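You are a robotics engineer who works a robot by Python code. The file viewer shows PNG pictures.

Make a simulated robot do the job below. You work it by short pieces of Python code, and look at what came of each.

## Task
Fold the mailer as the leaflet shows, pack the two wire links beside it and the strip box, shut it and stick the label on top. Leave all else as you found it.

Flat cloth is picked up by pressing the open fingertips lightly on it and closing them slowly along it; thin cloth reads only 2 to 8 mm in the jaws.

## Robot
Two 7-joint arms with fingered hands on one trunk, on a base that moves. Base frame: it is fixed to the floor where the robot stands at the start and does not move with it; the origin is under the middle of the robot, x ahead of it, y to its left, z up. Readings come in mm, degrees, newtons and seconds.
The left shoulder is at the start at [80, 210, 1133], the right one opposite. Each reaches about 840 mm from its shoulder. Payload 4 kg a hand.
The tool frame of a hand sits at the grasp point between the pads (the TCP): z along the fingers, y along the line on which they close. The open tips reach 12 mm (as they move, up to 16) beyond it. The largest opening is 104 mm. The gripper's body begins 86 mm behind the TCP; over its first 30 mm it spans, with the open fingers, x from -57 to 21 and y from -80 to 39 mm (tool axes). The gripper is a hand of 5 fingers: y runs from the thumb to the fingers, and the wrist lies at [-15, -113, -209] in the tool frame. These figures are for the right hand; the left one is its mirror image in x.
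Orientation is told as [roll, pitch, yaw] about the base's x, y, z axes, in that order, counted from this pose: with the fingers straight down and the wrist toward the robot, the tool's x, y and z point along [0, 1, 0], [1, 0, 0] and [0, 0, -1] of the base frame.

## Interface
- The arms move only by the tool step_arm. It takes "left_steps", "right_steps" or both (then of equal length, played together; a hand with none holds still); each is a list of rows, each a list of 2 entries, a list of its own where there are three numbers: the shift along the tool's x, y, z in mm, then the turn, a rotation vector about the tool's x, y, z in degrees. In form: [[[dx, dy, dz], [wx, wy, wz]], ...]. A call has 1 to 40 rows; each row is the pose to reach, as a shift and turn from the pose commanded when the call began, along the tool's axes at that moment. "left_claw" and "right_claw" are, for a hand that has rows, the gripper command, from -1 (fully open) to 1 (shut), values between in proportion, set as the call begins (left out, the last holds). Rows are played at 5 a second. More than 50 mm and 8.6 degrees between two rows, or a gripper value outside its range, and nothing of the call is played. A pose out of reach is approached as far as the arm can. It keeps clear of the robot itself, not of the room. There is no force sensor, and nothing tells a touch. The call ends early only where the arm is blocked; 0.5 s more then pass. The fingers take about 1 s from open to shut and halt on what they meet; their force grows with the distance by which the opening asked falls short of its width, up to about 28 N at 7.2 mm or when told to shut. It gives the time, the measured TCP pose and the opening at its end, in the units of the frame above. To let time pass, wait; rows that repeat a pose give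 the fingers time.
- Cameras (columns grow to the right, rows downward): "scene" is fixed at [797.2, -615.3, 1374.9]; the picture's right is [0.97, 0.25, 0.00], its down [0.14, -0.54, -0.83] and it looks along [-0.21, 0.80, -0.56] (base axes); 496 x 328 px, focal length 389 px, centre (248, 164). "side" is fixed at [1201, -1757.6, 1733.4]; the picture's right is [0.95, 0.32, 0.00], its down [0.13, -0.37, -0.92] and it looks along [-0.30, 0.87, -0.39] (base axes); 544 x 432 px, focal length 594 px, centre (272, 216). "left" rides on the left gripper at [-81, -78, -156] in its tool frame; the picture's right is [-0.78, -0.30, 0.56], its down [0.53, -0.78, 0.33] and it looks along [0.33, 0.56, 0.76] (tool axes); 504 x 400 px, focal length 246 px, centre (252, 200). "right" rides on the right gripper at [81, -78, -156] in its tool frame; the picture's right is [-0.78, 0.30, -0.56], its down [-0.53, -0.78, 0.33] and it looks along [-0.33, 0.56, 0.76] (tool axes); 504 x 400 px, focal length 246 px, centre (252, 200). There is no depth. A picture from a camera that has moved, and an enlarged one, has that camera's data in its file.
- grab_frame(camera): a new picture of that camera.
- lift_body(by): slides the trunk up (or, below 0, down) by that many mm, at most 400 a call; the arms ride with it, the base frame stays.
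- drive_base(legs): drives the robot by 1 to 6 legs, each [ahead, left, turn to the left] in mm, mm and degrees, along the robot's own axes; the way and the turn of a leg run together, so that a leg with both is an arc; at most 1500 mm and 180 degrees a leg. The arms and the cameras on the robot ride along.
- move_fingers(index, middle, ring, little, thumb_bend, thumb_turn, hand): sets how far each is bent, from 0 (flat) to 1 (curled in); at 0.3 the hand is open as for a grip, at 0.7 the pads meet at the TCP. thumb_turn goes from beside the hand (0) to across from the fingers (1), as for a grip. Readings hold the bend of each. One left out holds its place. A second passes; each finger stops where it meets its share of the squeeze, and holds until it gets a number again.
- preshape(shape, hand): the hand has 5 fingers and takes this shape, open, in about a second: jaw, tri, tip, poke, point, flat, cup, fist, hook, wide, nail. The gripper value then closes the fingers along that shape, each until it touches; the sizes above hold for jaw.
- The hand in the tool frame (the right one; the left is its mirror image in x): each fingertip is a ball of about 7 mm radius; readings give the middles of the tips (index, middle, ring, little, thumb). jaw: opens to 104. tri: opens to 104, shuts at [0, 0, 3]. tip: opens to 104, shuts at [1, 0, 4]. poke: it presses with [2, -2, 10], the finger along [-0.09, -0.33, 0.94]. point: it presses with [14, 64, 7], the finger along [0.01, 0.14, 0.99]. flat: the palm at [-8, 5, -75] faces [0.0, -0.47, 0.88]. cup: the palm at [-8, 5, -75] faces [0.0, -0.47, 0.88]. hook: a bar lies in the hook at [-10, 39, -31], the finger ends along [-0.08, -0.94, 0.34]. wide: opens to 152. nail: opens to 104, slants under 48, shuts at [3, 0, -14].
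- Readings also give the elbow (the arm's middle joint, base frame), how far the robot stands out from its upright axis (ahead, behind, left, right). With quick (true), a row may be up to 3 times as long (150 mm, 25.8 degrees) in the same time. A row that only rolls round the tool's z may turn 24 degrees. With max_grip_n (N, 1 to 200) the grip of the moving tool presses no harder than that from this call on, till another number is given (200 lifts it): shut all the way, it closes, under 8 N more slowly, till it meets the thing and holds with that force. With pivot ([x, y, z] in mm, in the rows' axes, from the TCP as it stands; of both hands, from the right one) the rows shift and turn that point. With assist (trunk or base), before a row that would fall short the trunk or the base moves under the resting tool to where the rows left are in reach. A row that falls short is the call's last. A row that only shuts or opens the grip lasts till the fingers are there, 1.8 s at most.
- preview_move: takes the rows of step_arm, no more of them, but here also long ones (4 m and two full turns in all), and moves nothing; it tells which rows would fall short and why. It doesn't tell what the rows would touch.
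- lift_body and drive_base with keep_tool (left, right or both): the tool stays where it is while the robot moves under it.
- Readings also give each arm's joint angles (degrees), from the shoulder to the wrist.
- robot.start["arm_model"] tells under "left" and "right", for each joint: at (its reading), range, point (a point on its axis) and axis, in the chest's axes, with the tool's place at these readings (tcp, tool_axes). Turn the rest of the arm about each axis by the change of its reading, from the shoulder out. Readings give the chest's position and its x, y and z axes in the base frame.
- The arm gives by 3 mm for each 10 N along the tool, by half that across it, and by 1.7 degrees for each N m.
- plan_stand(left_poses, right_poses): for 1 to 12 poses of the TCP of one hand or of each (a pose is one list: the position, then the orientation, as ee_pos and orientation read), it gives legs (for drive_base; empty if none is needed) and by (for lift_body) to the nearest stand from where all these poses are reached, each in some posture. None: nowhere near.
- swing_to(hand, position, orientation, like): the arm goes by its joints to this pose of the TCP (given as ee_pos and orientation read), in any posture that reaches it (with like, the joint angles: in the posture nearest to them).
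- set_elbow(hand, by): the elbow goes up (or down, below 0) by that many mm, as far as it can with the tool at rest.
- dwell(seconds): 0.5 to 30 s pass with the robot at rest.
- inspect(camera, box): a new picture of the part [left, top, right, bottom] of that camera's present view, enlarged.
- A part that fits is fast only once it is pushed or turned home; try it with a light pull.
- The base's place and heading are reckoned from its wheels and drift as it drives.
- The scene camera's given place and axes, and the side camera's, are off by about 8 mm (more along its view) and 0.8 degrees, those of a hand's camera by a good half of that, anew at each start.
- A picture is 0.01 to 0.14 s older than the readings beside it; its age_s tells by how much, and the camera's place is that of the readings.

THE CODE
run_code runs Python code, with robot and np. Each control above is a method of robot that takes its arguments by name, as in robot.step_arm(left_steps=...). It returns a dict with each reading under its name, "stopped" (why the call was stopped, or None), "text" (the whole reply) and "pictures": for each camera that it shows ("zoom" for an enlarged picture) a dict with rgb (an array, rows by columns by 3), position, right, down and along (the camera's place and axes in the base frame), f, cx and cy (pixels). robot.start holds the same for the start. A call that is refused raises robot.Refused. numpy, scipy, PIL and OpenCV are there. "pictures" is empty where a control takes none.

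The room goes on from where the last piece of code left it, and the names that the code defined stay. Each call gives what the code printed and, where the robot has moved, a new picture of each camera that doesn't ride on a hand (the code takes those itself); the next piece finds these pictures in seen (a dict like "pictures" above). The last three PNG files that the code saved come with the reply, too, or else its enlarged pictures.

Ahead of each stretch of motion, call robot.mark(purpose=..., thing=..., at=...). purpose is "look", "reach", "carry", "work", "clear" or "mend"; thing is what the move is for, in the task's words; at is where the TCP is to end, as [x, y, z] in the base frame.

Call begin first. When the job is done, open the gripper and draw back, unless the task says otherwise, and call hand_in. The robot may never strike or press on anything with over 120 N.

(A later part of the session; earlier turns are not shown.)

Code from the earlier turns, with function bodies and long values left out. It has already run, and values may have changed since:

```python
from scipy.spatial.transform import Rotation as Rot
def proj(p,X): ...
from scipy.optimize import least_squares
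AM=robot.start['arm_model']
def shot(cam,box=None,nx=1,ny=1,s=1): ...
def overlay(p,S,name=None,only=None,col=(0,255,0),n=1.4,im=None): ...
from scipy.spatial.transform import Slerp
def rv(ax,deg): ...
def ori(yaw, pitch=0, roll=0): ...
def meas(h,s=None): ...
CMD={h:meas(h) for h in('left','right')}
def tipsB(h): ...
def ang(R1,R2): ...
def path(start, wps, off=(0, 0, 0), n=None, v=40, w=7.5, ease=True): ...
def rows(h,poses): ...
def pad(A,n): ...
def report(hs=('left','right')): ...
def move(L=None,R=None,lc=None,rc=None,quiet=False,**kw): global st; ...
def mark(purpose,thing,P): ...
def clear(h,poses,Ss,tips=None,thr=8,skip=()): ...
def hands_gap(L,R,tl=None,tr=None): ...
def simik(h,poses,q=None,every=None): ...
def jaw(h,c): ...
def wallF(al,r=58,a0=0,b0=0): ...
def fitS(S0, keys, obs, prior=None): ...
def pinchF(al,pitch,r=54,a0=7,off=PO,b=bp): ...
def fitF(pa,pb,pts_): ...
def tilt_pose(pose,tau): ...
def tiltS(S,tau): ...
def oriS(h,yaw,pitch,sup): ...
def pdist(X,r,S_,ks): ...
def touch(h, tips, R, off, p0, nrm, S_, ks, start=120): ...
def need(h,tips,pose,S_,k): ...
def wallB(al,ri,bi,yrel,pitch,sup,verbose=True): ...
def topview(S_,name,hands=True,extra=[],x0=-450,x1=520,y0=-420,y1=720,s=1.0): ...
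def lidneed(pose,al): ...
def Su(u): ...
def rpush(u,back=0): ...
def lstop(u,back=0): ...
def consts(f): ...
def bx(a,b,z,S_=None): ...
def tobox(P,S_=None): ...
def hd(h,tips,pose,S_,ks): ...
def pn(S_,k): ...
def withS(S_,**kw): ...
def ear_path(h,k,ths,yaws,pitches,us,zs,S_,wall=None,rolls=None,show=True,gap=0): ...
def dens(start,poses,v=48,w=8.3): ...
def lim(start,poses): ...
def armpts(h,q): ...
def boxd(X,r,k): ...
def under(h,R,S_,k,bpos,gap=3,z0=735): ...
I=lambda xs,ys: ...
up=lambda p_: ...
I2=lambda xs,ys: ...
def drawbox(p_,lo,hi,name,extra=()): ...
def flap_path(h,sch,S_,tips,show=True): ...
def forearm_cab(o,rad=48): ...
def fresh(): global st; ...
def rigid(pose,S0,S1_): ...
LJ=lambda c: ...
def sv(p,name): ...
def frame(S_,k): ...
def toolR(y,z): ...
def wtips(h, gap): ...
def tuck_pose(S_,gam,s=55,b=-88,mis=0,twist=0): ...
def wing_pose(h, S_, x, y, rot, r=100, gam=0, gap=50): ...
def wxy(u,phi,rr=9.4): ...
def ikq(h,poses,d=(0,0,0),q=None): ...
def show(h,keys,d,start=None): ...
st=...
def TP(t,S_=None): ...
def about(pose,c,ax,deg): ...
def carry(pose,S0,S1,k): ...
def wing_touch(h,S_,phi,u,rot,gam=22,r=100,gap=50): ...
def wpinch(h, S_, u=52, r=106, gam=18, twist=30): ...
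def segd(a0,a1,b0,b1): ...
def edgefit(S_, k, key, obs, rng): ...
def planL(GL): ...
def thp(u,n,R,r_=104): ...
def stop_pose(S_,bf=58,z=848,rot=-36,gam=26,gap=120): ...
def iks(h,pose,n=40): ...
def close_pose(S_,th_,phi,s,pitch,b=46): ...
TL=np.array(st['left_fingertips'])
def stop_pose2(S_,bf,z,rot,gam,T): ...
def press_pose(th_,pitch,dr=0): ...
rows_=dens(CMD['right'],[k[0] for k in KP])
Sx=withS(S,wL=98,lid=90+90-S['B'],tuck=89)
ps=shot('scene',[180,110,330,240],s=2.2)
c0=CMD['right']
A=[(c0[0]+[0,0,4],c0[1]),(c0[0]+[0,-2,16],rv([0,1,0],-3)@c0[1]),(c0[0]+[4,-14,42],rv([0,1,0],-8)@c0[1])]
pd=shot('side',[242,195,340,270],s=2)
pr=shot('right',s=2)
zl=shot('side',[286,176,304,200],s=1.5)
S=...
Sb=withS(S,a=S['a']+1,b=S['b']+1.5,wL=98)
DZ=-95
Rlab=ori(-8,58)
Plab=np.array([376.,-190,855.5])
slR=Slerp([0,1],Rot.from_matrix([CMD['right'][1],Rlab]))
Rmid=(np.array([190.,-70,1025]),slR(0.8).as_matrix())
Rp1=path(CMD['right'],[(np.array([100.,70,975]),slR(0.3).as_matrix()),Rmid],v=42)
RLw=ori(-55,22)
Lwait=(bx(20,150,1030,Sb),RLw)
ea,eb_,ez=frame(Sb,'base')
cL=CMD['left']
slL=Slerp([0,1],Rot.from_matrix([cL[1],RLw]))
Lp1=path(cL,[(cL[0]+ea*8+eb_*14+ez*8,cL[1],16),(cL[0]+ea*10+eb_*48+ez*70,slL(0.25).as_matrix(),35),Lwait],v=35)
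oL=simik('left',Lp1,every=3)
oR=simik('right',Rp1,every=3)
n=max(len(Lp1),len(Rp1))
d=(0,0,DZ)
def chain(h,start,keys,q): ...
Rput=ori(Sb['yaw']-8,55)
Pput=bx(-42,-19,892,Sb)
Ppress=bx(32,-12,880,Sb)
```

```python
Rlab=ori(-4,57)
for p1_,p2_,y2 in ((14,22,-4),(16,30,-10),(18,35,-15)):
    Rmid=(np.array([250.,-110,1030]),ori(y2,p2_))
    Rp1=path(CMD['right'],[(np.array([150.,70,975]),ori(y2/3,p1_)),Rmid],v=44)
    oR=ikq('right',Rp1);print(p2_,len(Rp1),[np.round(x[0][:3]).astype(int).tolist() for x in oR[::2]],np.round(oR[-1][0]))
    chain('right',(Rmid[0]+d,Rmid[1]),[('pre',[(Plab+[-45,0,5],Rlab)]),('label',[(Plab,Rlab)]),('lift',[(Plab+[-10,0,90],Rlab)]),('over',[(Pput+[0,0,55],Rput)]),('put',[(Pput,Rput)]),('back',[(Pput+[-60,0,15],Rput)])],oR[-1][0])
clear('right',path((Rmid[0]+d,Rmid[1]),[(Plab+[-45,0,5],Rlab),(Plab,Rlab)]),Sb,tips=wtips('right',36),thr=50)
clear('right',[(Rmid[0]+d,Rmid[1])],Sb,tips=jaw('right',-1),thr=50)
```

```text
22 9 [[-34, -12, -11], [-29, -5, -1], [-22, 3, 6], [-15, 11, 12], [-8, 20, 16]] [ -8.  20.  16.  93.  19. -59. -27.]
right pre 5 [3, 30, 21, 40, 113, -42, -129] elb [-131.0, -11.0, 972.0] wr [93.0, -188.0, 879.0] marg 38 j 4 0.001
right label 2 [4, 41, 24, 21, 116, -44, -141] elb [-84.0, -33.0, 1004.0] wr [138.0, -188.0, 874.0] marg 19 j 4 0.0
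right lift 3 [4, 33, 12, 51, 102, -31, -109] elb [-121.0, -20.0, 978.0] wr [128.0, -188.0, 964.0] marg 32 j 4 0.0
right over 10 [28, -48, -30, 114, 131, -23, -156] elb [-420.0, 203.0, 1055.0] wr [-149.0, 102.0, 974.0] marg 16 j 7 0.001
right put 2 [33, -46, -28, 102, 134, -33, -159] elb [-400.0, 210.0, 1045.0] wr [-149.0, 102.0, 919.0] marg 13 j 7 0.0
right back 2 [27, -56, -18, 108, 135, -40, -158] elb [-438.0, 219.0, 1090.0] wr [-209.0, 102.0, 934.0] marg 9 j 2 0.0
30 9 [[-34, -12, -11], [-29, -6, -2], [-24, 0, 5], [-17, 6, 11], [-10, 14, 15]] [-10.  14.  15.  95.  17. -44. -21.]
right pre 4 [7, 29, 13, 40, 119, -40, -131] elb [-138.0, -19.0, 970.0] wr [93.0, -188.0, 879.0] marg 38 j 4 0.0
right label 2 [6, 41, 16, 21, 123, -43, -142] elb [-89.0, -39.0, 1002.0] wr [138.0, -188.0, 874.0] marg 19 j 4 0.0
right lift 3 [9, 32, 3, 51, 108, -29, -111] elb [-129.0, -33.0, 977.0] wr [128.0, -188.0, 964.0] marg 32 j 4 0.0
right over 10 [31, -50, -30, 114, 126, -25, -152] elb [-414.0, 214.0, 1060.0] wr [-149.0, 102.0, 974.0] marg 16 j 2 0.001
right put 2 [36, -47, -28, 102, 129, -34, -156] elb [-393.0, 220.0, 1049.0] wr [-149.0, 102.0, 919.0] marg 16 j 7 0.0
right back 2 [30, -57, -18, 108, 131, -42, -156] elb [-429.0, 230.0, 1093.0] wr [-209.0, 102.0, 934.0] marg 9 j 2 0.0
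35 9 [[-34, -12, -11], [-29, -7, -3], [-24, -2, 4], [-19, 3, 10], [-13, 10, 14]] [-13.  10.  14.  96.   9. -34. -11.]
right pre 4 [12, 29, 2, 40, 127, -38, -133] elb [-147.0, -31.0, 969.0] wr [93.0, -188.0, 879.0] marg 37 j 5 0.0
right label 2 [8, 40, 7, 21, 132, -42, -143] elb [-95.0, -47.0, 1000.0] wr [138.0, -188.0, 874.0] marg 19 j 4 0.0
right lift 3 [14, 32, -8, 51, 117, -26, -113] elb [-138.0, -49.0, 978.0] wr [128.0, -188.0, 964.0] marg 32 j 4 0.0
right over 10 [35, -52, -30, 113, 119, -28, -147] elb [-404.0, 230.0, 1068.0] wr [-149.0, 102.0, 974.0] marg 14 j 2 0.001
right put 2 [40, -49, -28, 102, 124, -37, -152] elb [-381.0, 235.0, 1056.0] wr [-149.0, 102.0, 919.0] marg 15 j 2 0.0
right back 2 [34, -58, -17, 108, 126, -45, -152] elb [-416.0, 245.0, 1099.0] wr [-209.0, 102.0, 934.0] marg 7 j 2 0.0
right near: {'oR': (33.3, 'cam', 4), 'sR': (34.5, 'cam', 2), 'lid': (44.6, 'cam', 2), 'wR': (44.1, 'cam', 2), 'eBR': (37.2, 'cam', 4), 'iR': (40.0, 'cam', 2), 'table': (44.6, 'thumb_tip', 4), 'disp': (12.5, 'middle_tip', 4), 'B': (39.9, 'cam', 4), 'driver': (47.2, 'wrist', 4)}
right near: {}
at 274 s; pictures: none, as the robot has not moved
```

```python
Rmid=(np.array([250.,-110,1030]),ori(-9,28))
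Rp1=path(CMD['right'],[(np.array([150.,70,975]),ori(-3,15)),Rmid],v=44)
n=max(len(Lp1),len(Rp1));Lq=pad(Lp1,n);Rq=pad(Rp1,n);hands_gap(Lq,Rq)
mark('reach','label',Plab)
ok=move(L=Lq[:4],R=Rq[:4],quiet=True)
ok=ok and move(L=Lq[4:],R=Rq[4:],lc=0.85)
print('out of reach' in st['text'])
if ok and 'out of reach' not in st['text']:
    st=robot.preshape(shape='tri',hand='right')
    st=robot.lift_body(by=DZ)
    for h in ('left','right'): CMD[h]=(CMD[h][0]+[0,0,DZ],CMD[h][1])
    report(); print(st['right_fingertips'])
    pr=shot('right',s=2); sv(pr,'a.png')
```

```text
hands (138.6, 'thumb_tip', 'index_tip', 0)
left P [ 148.8  245.7 1030.9] ypr [-55.   21.6   0.1] err [-3.2 -1.7  0.9] 0.4 gap 16.9 q [-71.0, -42.0, 55.0, 128.0, 39.0, -40.0, -6.0] elbow [-121.7  638.7 1119.7]
right P [ 249.4 -110.8 1029.4] ypr [-8.9 27.9  0.1] err [-0.6 -0.8 -0.6] 0.2 gap 49.3 q [-8.0, 15.0, 13.0, 96.0, 18.0, -48.0, -22.0] elbow [-195.    27.9 1040.9]
t 278.1 stopped None chest z 1335.7
False
left P [149.3 245.6 936.5] ypr [-55.   21.6   0.1] err [-2.7 -1.8  1.5] 0.4 gap 11.1 q [-72.0, -43.0, 55.0, 128.0, 39.0, -40.0, -6.0] elbow [-123.5  641.9 1029.9]
right P [ 248.2 -111.6  935.7] ypr [-8.9 27.9  0.1] err [-1.8 -1.6  0.7] 0.2 gap 103.6 q [-9.0, 15.0, 14.0, 96.0, 18.0, -48.0, -22.0] elbow [-197.7   28.8  945.8]
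t 280.8 stopped None chest z 1242.8
[[9.6, 58.4, 3.8], [-9.3, 59.0, 4.2], [-25.2, -7.1, -55.0], [-35.4, -8.3, -61.1], [0.1, -58.5, 1.8]]
at 281 s; pictures: scene, side, a.png
```

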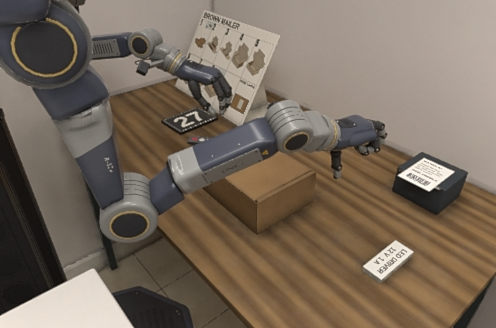

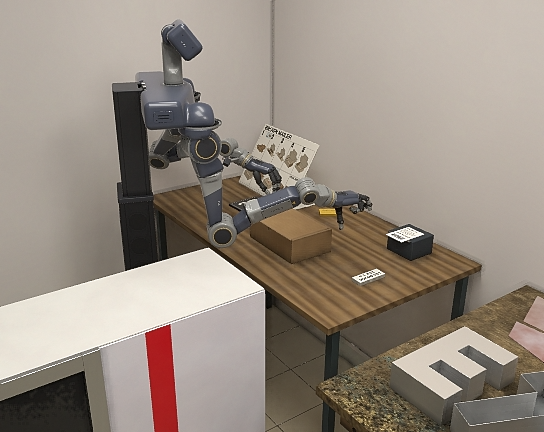

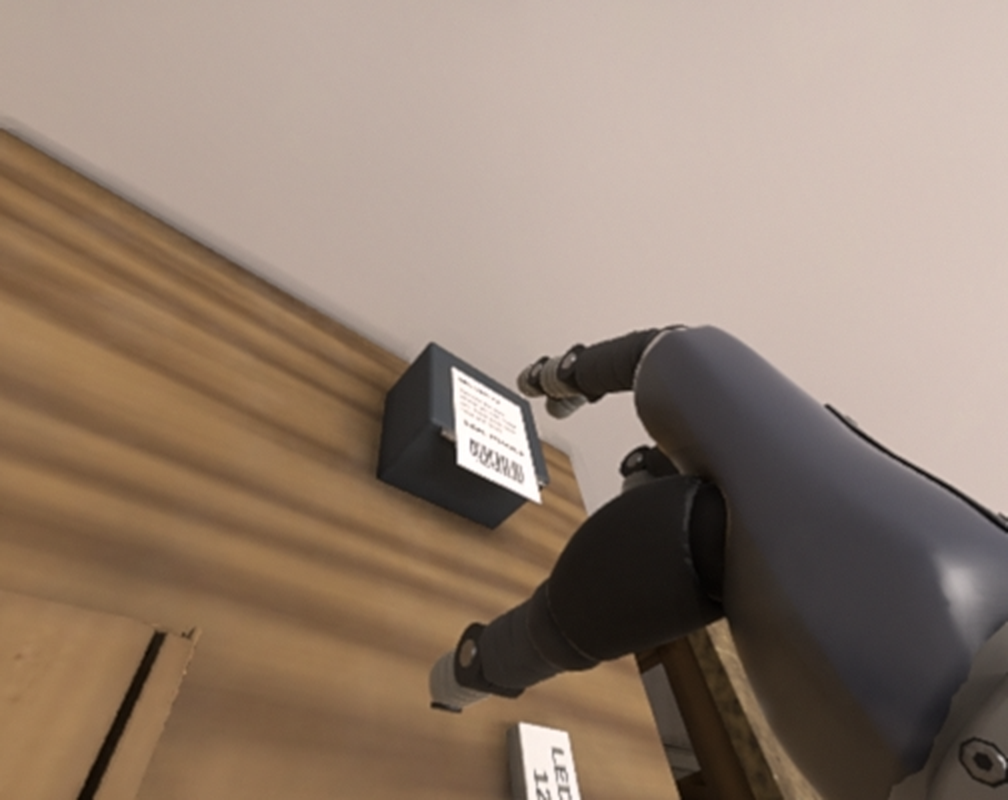

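```python
z1=shot('right',[180,165,300,270],s=2); sv(z1,'a.png')
z2=shot('scene',[385,145,475,215],s=2); sv(z2,'b.png')
LC=[np.array(x) for x in ([363.1,-156,855.2],[363.1,-232.2,855.2],[475.6,-232.2,855.2],[475.6,-156,855.2])]
print([np.round(proj(z1,x)).tolist() for x in LC]); print([np.round(proj(z2,x)).tolist() for x in LC])
```

```text
[[440.0, 527.0], [753.0, 679.0], [666.0, 315.0], [412.0, 164.0]]
[[198.0, 285.0], [490.0, 433.0], [724.0, 251.0], [438.0, 122.0]]
at 281 s; pictures: a.png, b.png
```

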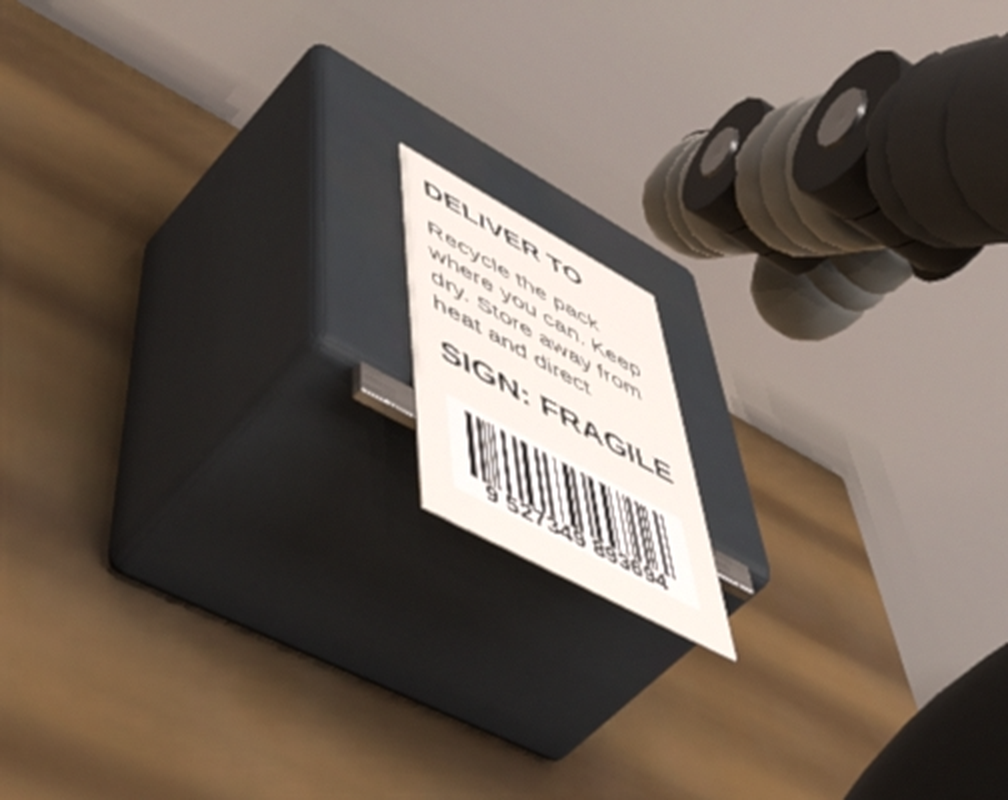

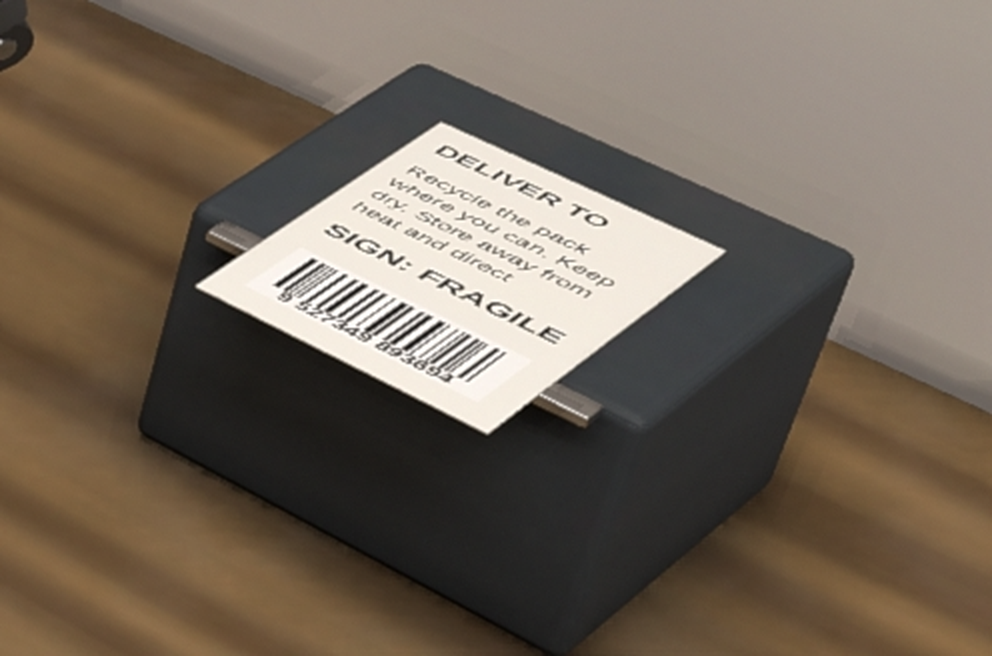

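```python
LW_,LL_=76.2,112.5
def lab_corners(x):
    c,s=np.cos(np.radians(x[3])),np.sin(np.radians(x[3]))
    return [np.array([x[0]+c*a-s*b,x[1]+s*a+c*b,x[2]]) for a,b in ((0,LW_/2),(0,-LW_/2),(LL_,-LW_/2),(LL_,LW_/2))]
def fitlab(obs,x0=(363,-194,855,0)):
    f=lambda x:np.concatenate([proj(p,lab_corners(x)[i])-np.array([u,v]) for p,i,u,v in obs])
    s=least_squares(f,np.array(x0,float)+1e-3);print(np.round(s.x,1),np.round(s.fun,1));return s.x
ob1=[(z1,0,422,508),(z1,1,735,660),(z1,2,655,296),(z1,3,400,143)]
xl=fitlab(ob1)
Rlab=ori(-3,57)
ptc=np.array([xl[0]+12.5,xl[1],xl[2]])
Plab=ptc-Rlab@np.array([0,0,3.])
pre=(Plab+np.array([-34,0,1]),Rlab)
A=path(CMD['right'],[(np.array([305.,-172,885]),ori(-5,47),36),pre+(26,)])
t36=np.array([[9.6,25.5,3.5],[-9.3,25.5,4],[-25,-7,-55],[-35,-8,-61],[0,-25.5,2.5]])
clear('right',A,Sb,tips=t36,thr=30);o=simik('right',A+[(Plab,Rlab)],every=2)
if max(x[3] for x in o)<0.005:
    ok=move(R=A,rc=0.3)
    z3=shot('right',s=2); sv(z3,'a.png'); print([np.round(proj(z3,x)).tolist() for x in lab_corners(xl)],st['right_fingertips'])
    z4=shot('side',[350,205,445,280],s=2); sv(z4,'b.png')
```

```text
[ 364.7 -189.2  856.6    0.1] [-0.1 -2.8  3.2  0.1 -1.2  1.9 -2.4  1.7]
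right near: {}
right 0 q [-5.0, 16.0, 14.0, 86.0, 33.0, -37.0, -38.0] elb [-194.8   22.9  948.9] wr [  56.8 -122.9 1025.3] e 0.0
right 2 q [5.0, 21.0, 10.0, 64.0, 85.0, -29.0, -92.0] elb [-174.6    1.2  955.5] wr [  74.3 -167.1  944.2] e 0.0
right 4 q [5.0, 32.0, 18.0, 35.0, 115.0, -43.0, -132.0] elb [-122.5  -20.3  979.2] wr [ 102.9 -191.6  878. ] e 0.0
right 5 q [5.0, 41.0, 21.0, 21.0, 118.0, -44.0, -140.0] elb [ -86.9  -36.8 1004.8] wr [ 136.9 -191.6  877. ] e 0.0
right P [ 338.7 -189.8  859.9] ypr [-3.2 57.1  0.1] err [-1.9 -0.8  0.7] 0.2 gap 32.9 q [2.0, 32.0, 26.0, 37.0, 109.0, -44.0, -129.0] elbow [-120.1  -12.3  976.5]
t 282.3 stopped None chest z 1241.5
[[409.0, 447.0], [548.0, 531.0], [474.0, 459.0], [377.0, 397.0]] [[7.9, 21.4, 2.8], [-9.2, 21.8, 3.0], [-25.0, -7.2, -55.9], [-35.5, -8.2, -62.9], [0.2, -18.4, 1.9]]
at 282 s; pictures: scene, side, a.png, b.png
```

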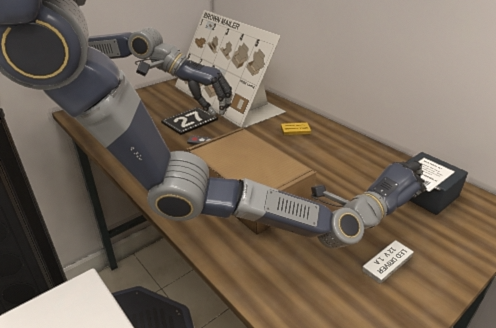

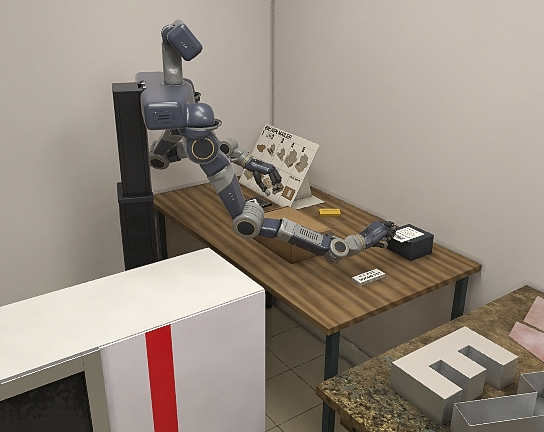

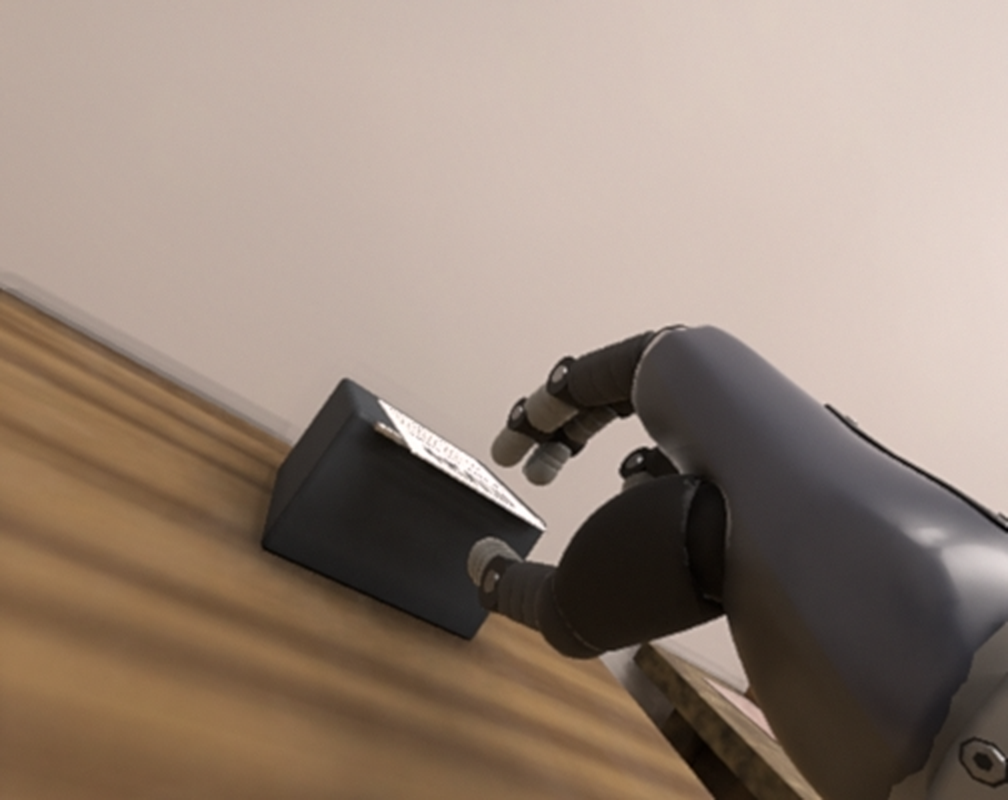

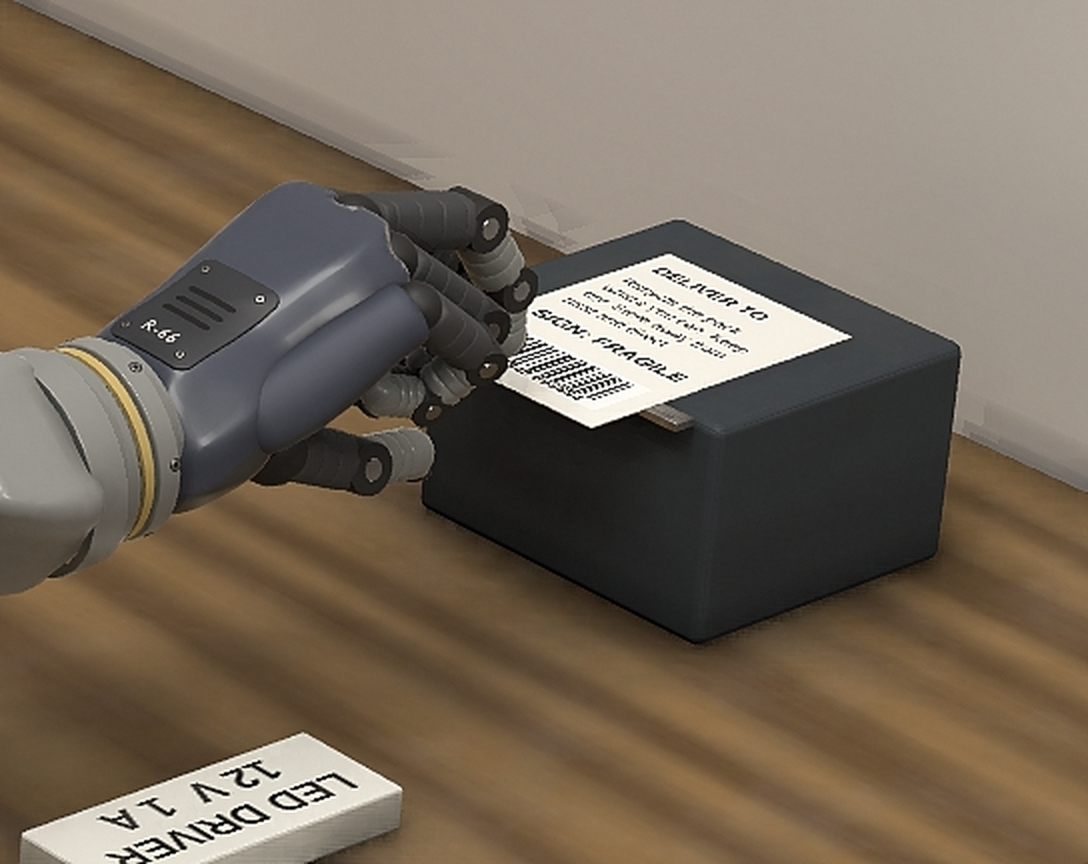

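```python
zz=shot('right',[175,180,295,285],s=2)
ptc=np.array([xl[0]+15,xl[1],xl[2]]); Plab=ptc-Rlab@np.array([0,0.7,2.7])+np.array([1.5,0.6,-0.5])
ok=move(R=[((pre[0]+Plab)/2+[4,0,0],Rlab),(Plab,Rlab),(Plab,Rlab)],quiet=True)
ok=ok and move(R=[(Plab,Rlab)]*2,rc=1,max_grip_n=8)
z3=shot('right',[150,160,330,303],s=2); sv(z3,'a.png'); print(st['right_fingertips'],tipsB('right')[[0,1,4]])
z4=shot('side',[365,210,440,268],s=2); sv(z4,'b.png')
```

```text
right P [ 375.9 -191.   860.4] ypr [-3.3 57.2 -0.1] err [-2.6 -2.5  3.4] 0.4 gap 3.7 q [3.0, 41.0, 28.0, 22.0, 111.0, -45.0, -139.0] elbow [ -80.9  -28.6 1006.1]
t 286.0 stopped None chest z 1241.5
[[8.3, 6.5, 2.8], [-8.0, 6.5, 4.4], [-25.0, -7.1, -59.2], [-35.9, -7.4, -64.8], [-0.1, -9.0, 2.1]] [[ 382.3 -183.1  864.3]
 [ 382.7 -199.4  863.5]
 [ 372.8 -190.9  851.7]]
at 286 s; pictures: scene, side, a.png, b.png
```

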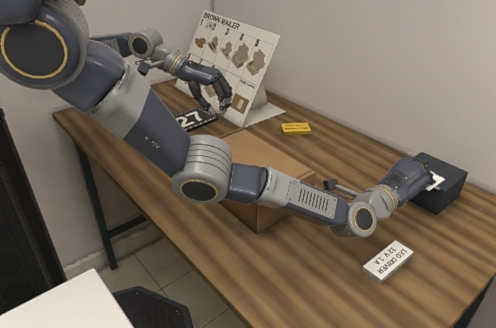

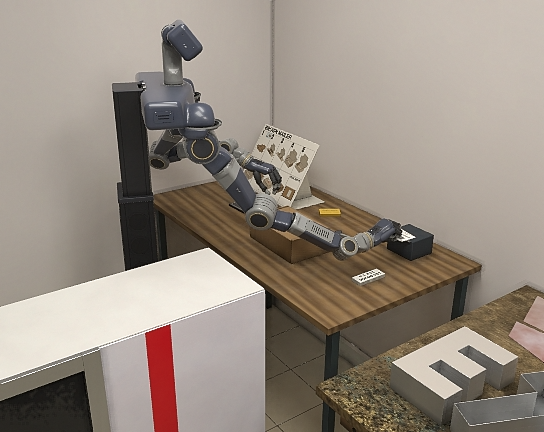

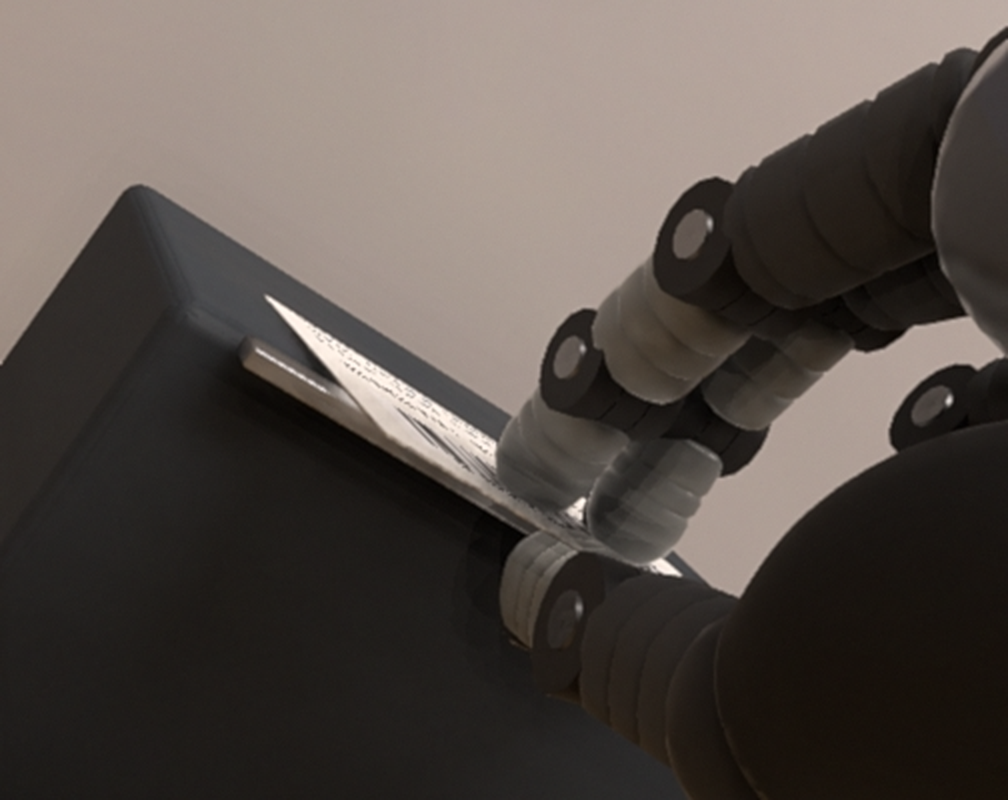

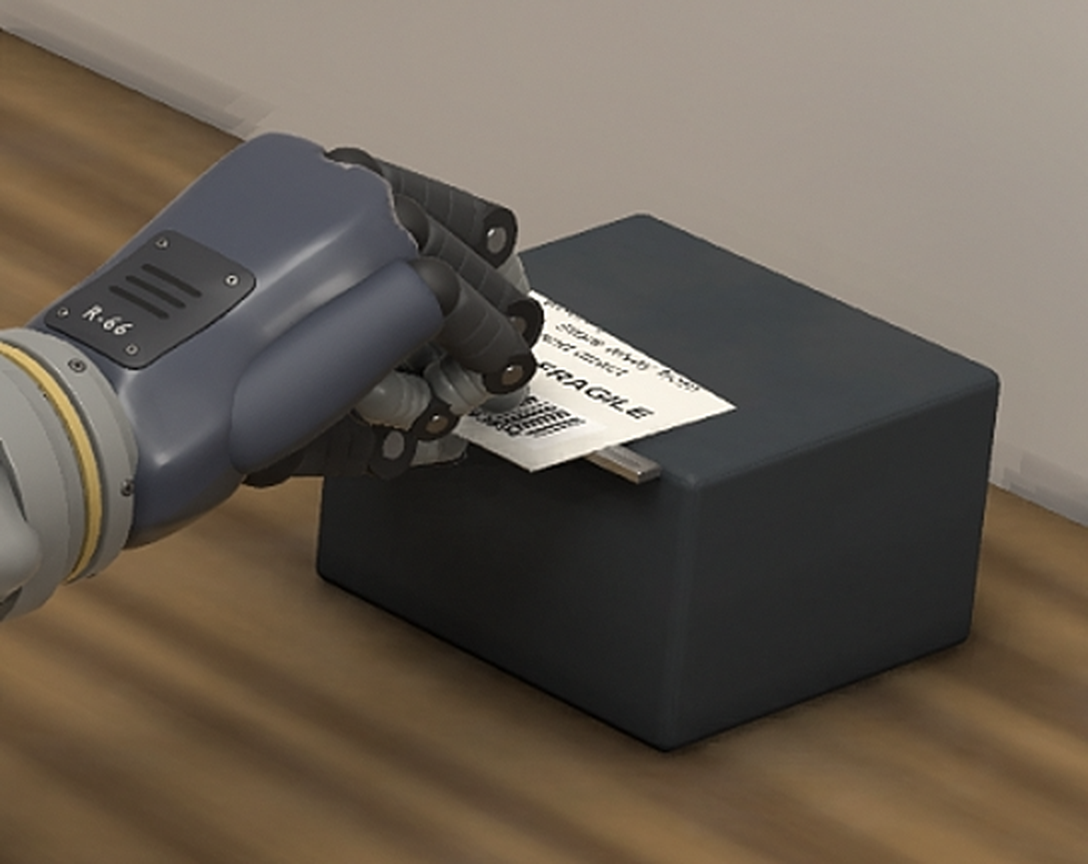

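```python
pR = robot.grab_frame(camera='right')['pictures']['right']
from PIL import Image
Image.fromarray(pR['rgb']).resize((1008,800),Image.LANCZOS).save('r_now.png')
p1=shot('side',[365,210,440,268],s=2)
print(meas('right') if 'right' in CMD else CMD.keys())
```

```text
(array([ 375.9, -191. ,  860.4]), array([[ 0.1,  0.5,  0.8],
       [ 1. , -0. , -0. ],
       [-0. ,  0.8, -0.5]]))
at 286 s; pictures: r_now.png
```

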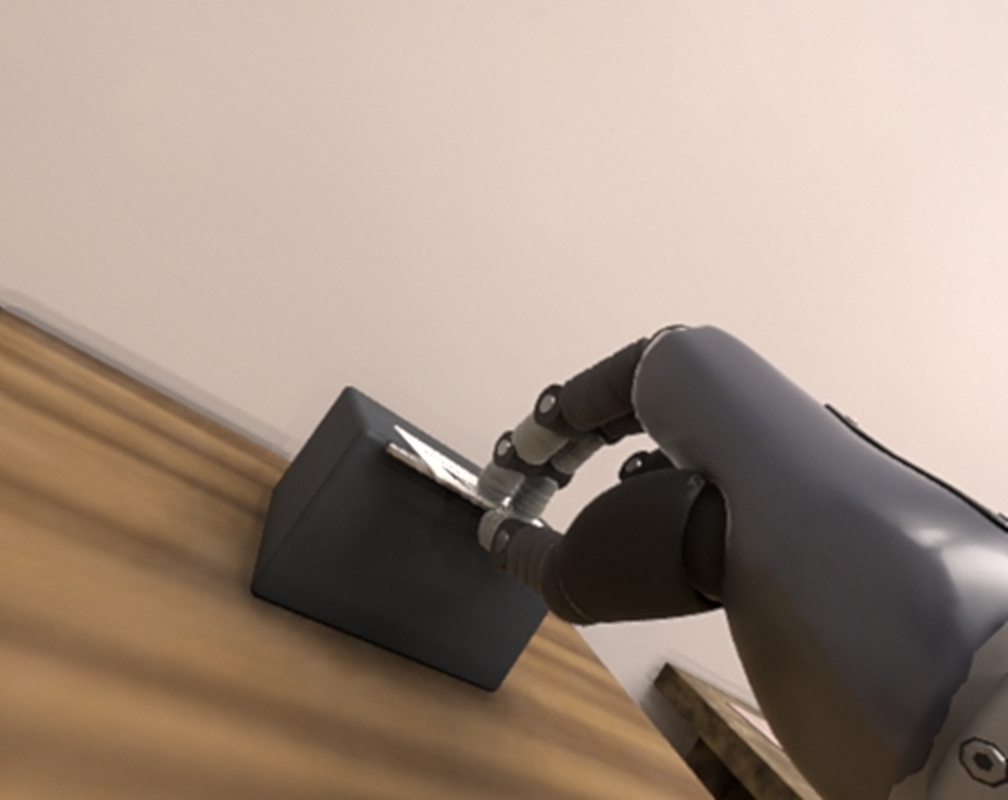

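```python
pz=shot('right',[180,195,290,285],s=2); sv(pz,'a.png')
p1=shot('side',[365,210,440,268],s=2); sv(p1,'b.png')
p2=shot('scene'); 
print(proj(p2,np.array([400,-190,856.])))
u,v=proj(p2,np.array([420,-190,856.]))
p3=shot('scene',[int(u-55),int(v-42),int(u+55),int(v+42)],s=2); sv(p3,'c.png')
```

```text
[420.5 175.7]
at 286 s; pictures: a.png, b.png, c.png
```

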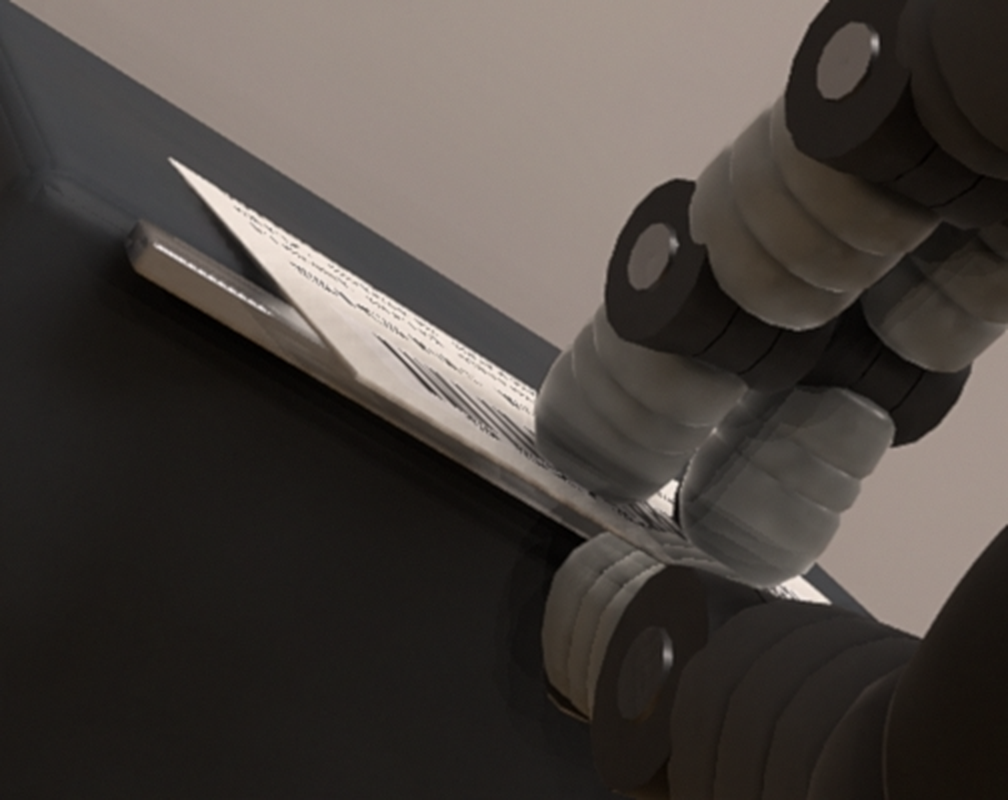

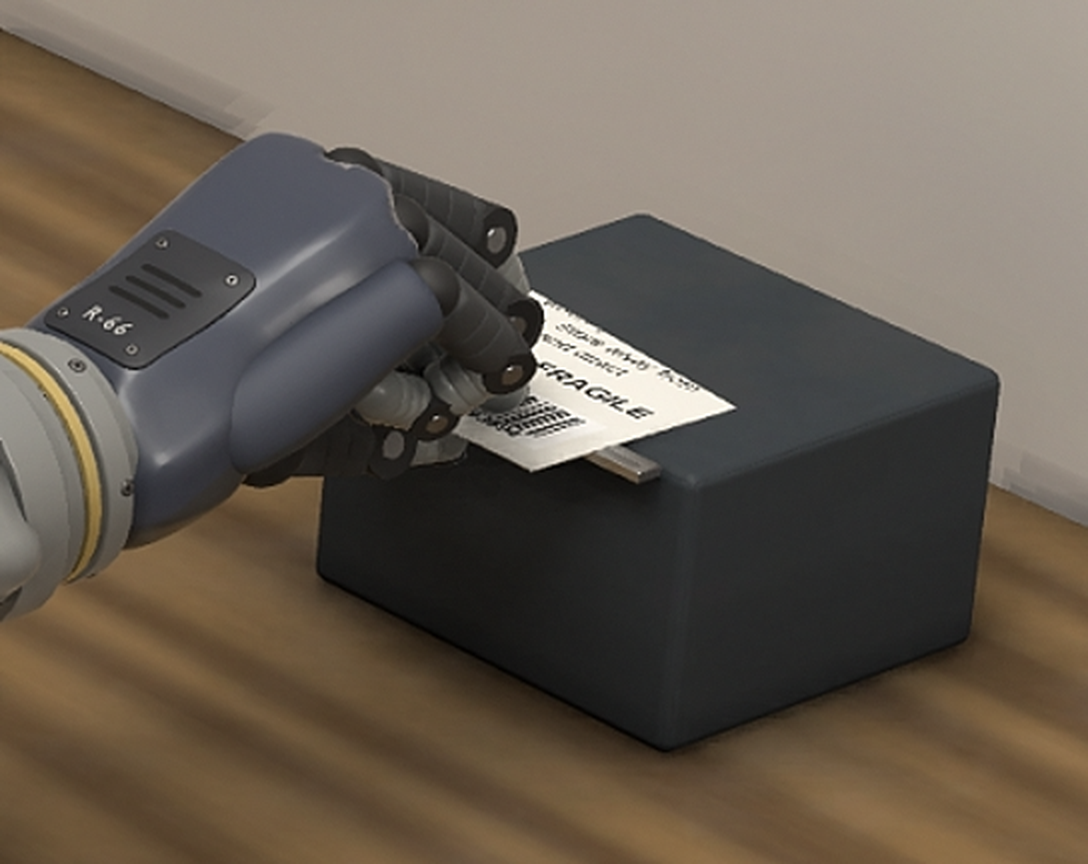

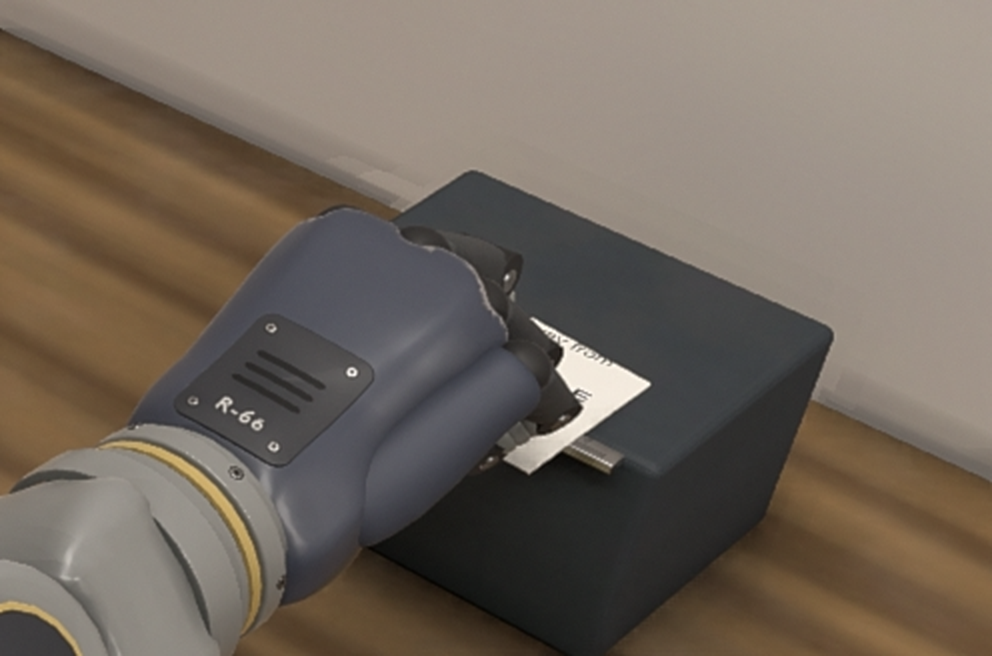

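```python
P0,R0_=CMD['right']
P1=P0+np.array([-14,0,26.])
mark('carry','label',bx(-42,-19,892,Sb))
rws=path(CMD['right'],[(P0+np.array([-4,0,6.]),R0_,5),(P1,R0_,9)])
print(len(rws))
move(R=rws)
pz=shot('right',[150,170,310,297],s=1.6); sv(pz,'a.png')
p1=shot('side',[365,205,440,263],s=2); sv(p1,'b.png')
p3=shot('scene',[int(u-55),int(v-50),int(u+55),int(v+34)],s=2); sv(p3,'c.png')
```

```text
4
right P [ 361.8 -187.9  885.3] ypr [-3.2 56.8  0.1] err [-2.7  0.6  2.3] 0.3 gap 2.6 q [1.0, 35.0, 25.0, 38.0, 106.0, -40.0, -126.0] elbow [-107.3  -13.7  986.1]
t 287.2 stopped None chest z 1241.5
at 287 s; pictures: scene, side, a.png, b.png, c.png
```

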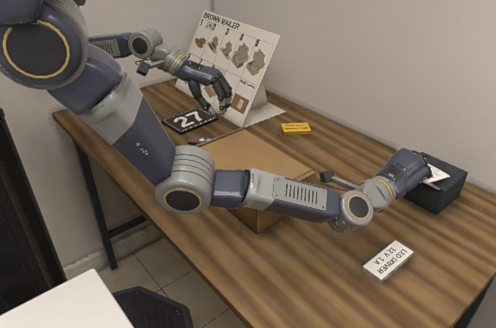

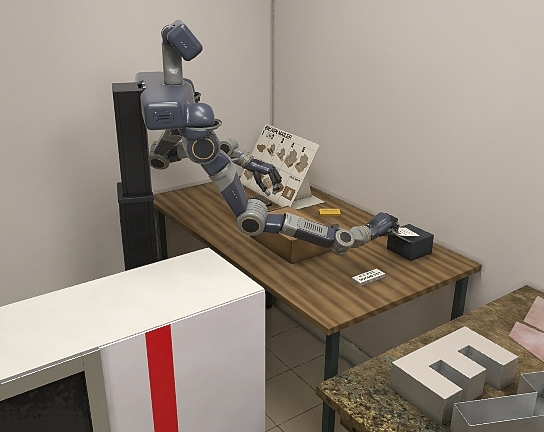

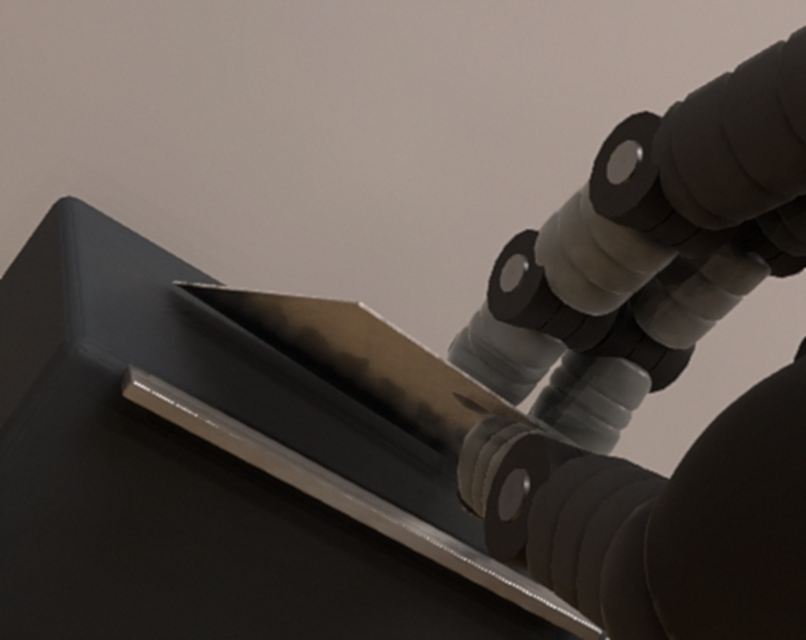

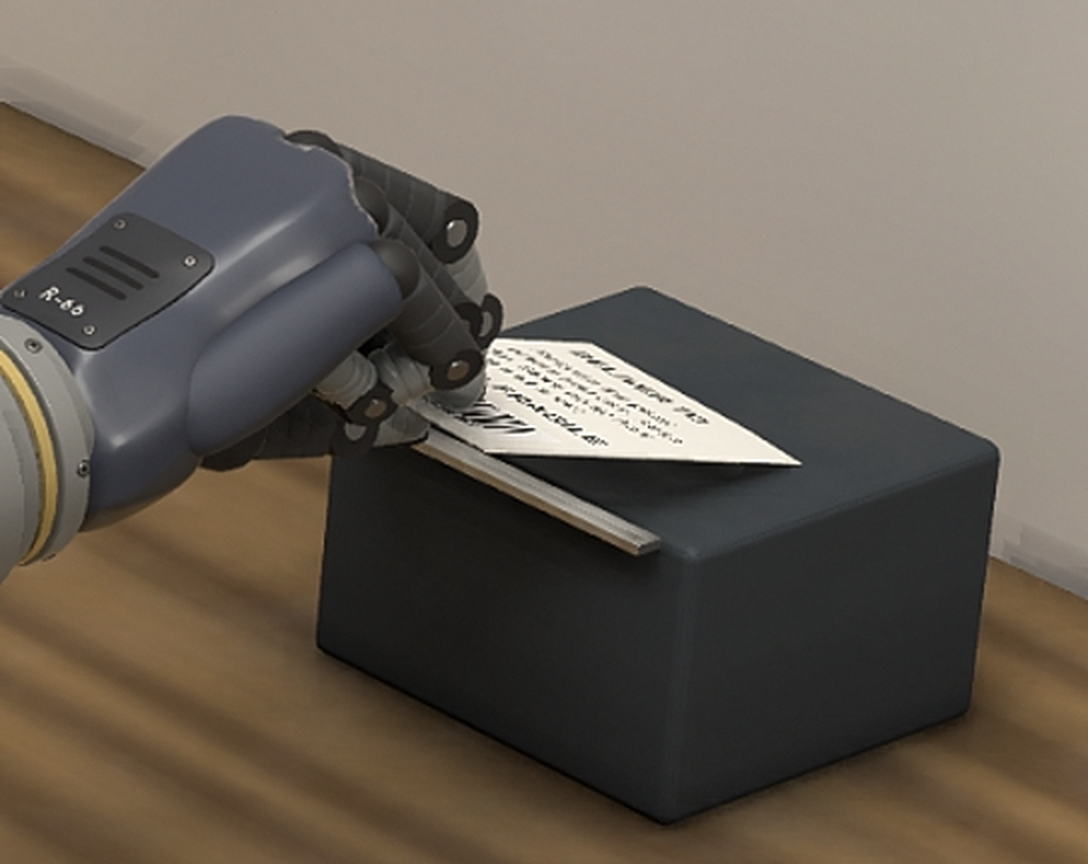

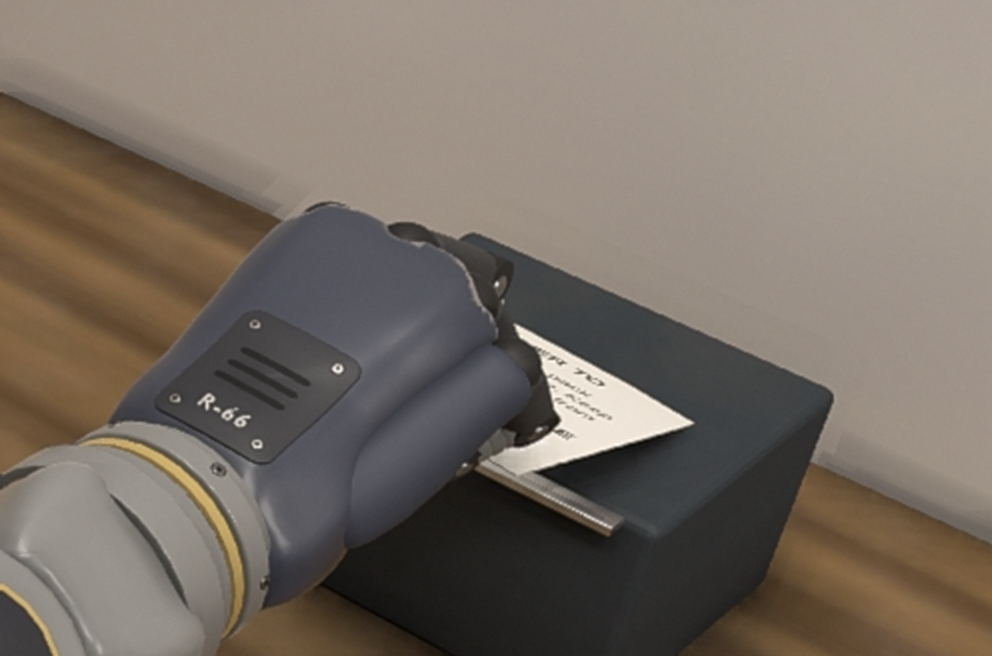

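```python
from scipy.optimize import least_squares
def lab6(x):
    R=Rot.from_euler('ZYX',[x[3],x[4],x[5]],degrees=True).as_matrix()   # yaw, pitch(down +), roll
    return [np.array(x[:3])+R@np.array([a,b,0.]) for a,b in ((0,LW_/2),(0,-LW_/2),(LL_,-LW_/2),(LL_,LW_/2))]
def fit6(obs,x0):
    f=lambda x:np.concatenate([proj(p,lab6(x)[i])-np.array([u,v]) for p,i,u,v in obs])
    s=least_squares(f,np.array(x0,float)+1e-3);print(np.round(s.x,1),np.round(s.fun,1));return s.x
x=fit6([(p1,1,483,453),(p1,2,802,465),(p1,3,587,340),(p3,2,694,423),(pz,0,360,302),(pz,3,173,283)],(352,-187,885,0,15,0))
x=fit6([(p1,1,483,453),(p1,2,802,465),(p1,3,587,340),(p3,2,694,423),(p3,1,518,475)],(352,-187,885,0,15,0))
print(np.round(lab6(x),1)); print(tipsB('right'))
print(Pput,Ppress,Sb)
```

```text
[ 350.  -189.   885.9   -2.7   16.     4.5] [ 0.1 -3.1  2.   1.3  1.8 -6.4 -5.6  0.3 -0.1  1.8  0.6  3.9]
[ 346.8 -191.8  886.6   -2.4   15.8    3. ] [ 1.4 -2.3  2.7 -0.4 -1.8 -0.6 -0.2  1.6 -2.4  2.2]
[[ 348.9 -153.8  888.5]
 [ 344.6 -229.8  884.6]
 [ 452.8 -234.3  854. ]
 [ 457.1 -158.3  857.9]]
[[ 368.4 -180.3  888.6]
 [ 366.4 -196.6  887.4]
 [ 303.3 -210.   917. ]
 [ 297.9 -221.7  918.6]
 [ 360.2 -187.3  878.3]]
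[ 87.1  79.5 892. ] [161.2  85.2 880. ] {'a': 129.4, 'b': 97.8, 'yaw': -1.0, 'F': 90, 'B': 89, 'lid': 91.5, 'wL': 98, 'eBL': 89.6, 'eFL': 90.0, 'eBR': 90, 'eFR': 90, 'oR': 90, 'sR': 90, 'iR': 90, 'oL': 90, 'sL': 90, 'iL': 90, 'dz': 0, 'roll': 0, 'wR': 94.9, 'tuck': 89}
at 287 s; pictures: none, as the robot has not moved
```

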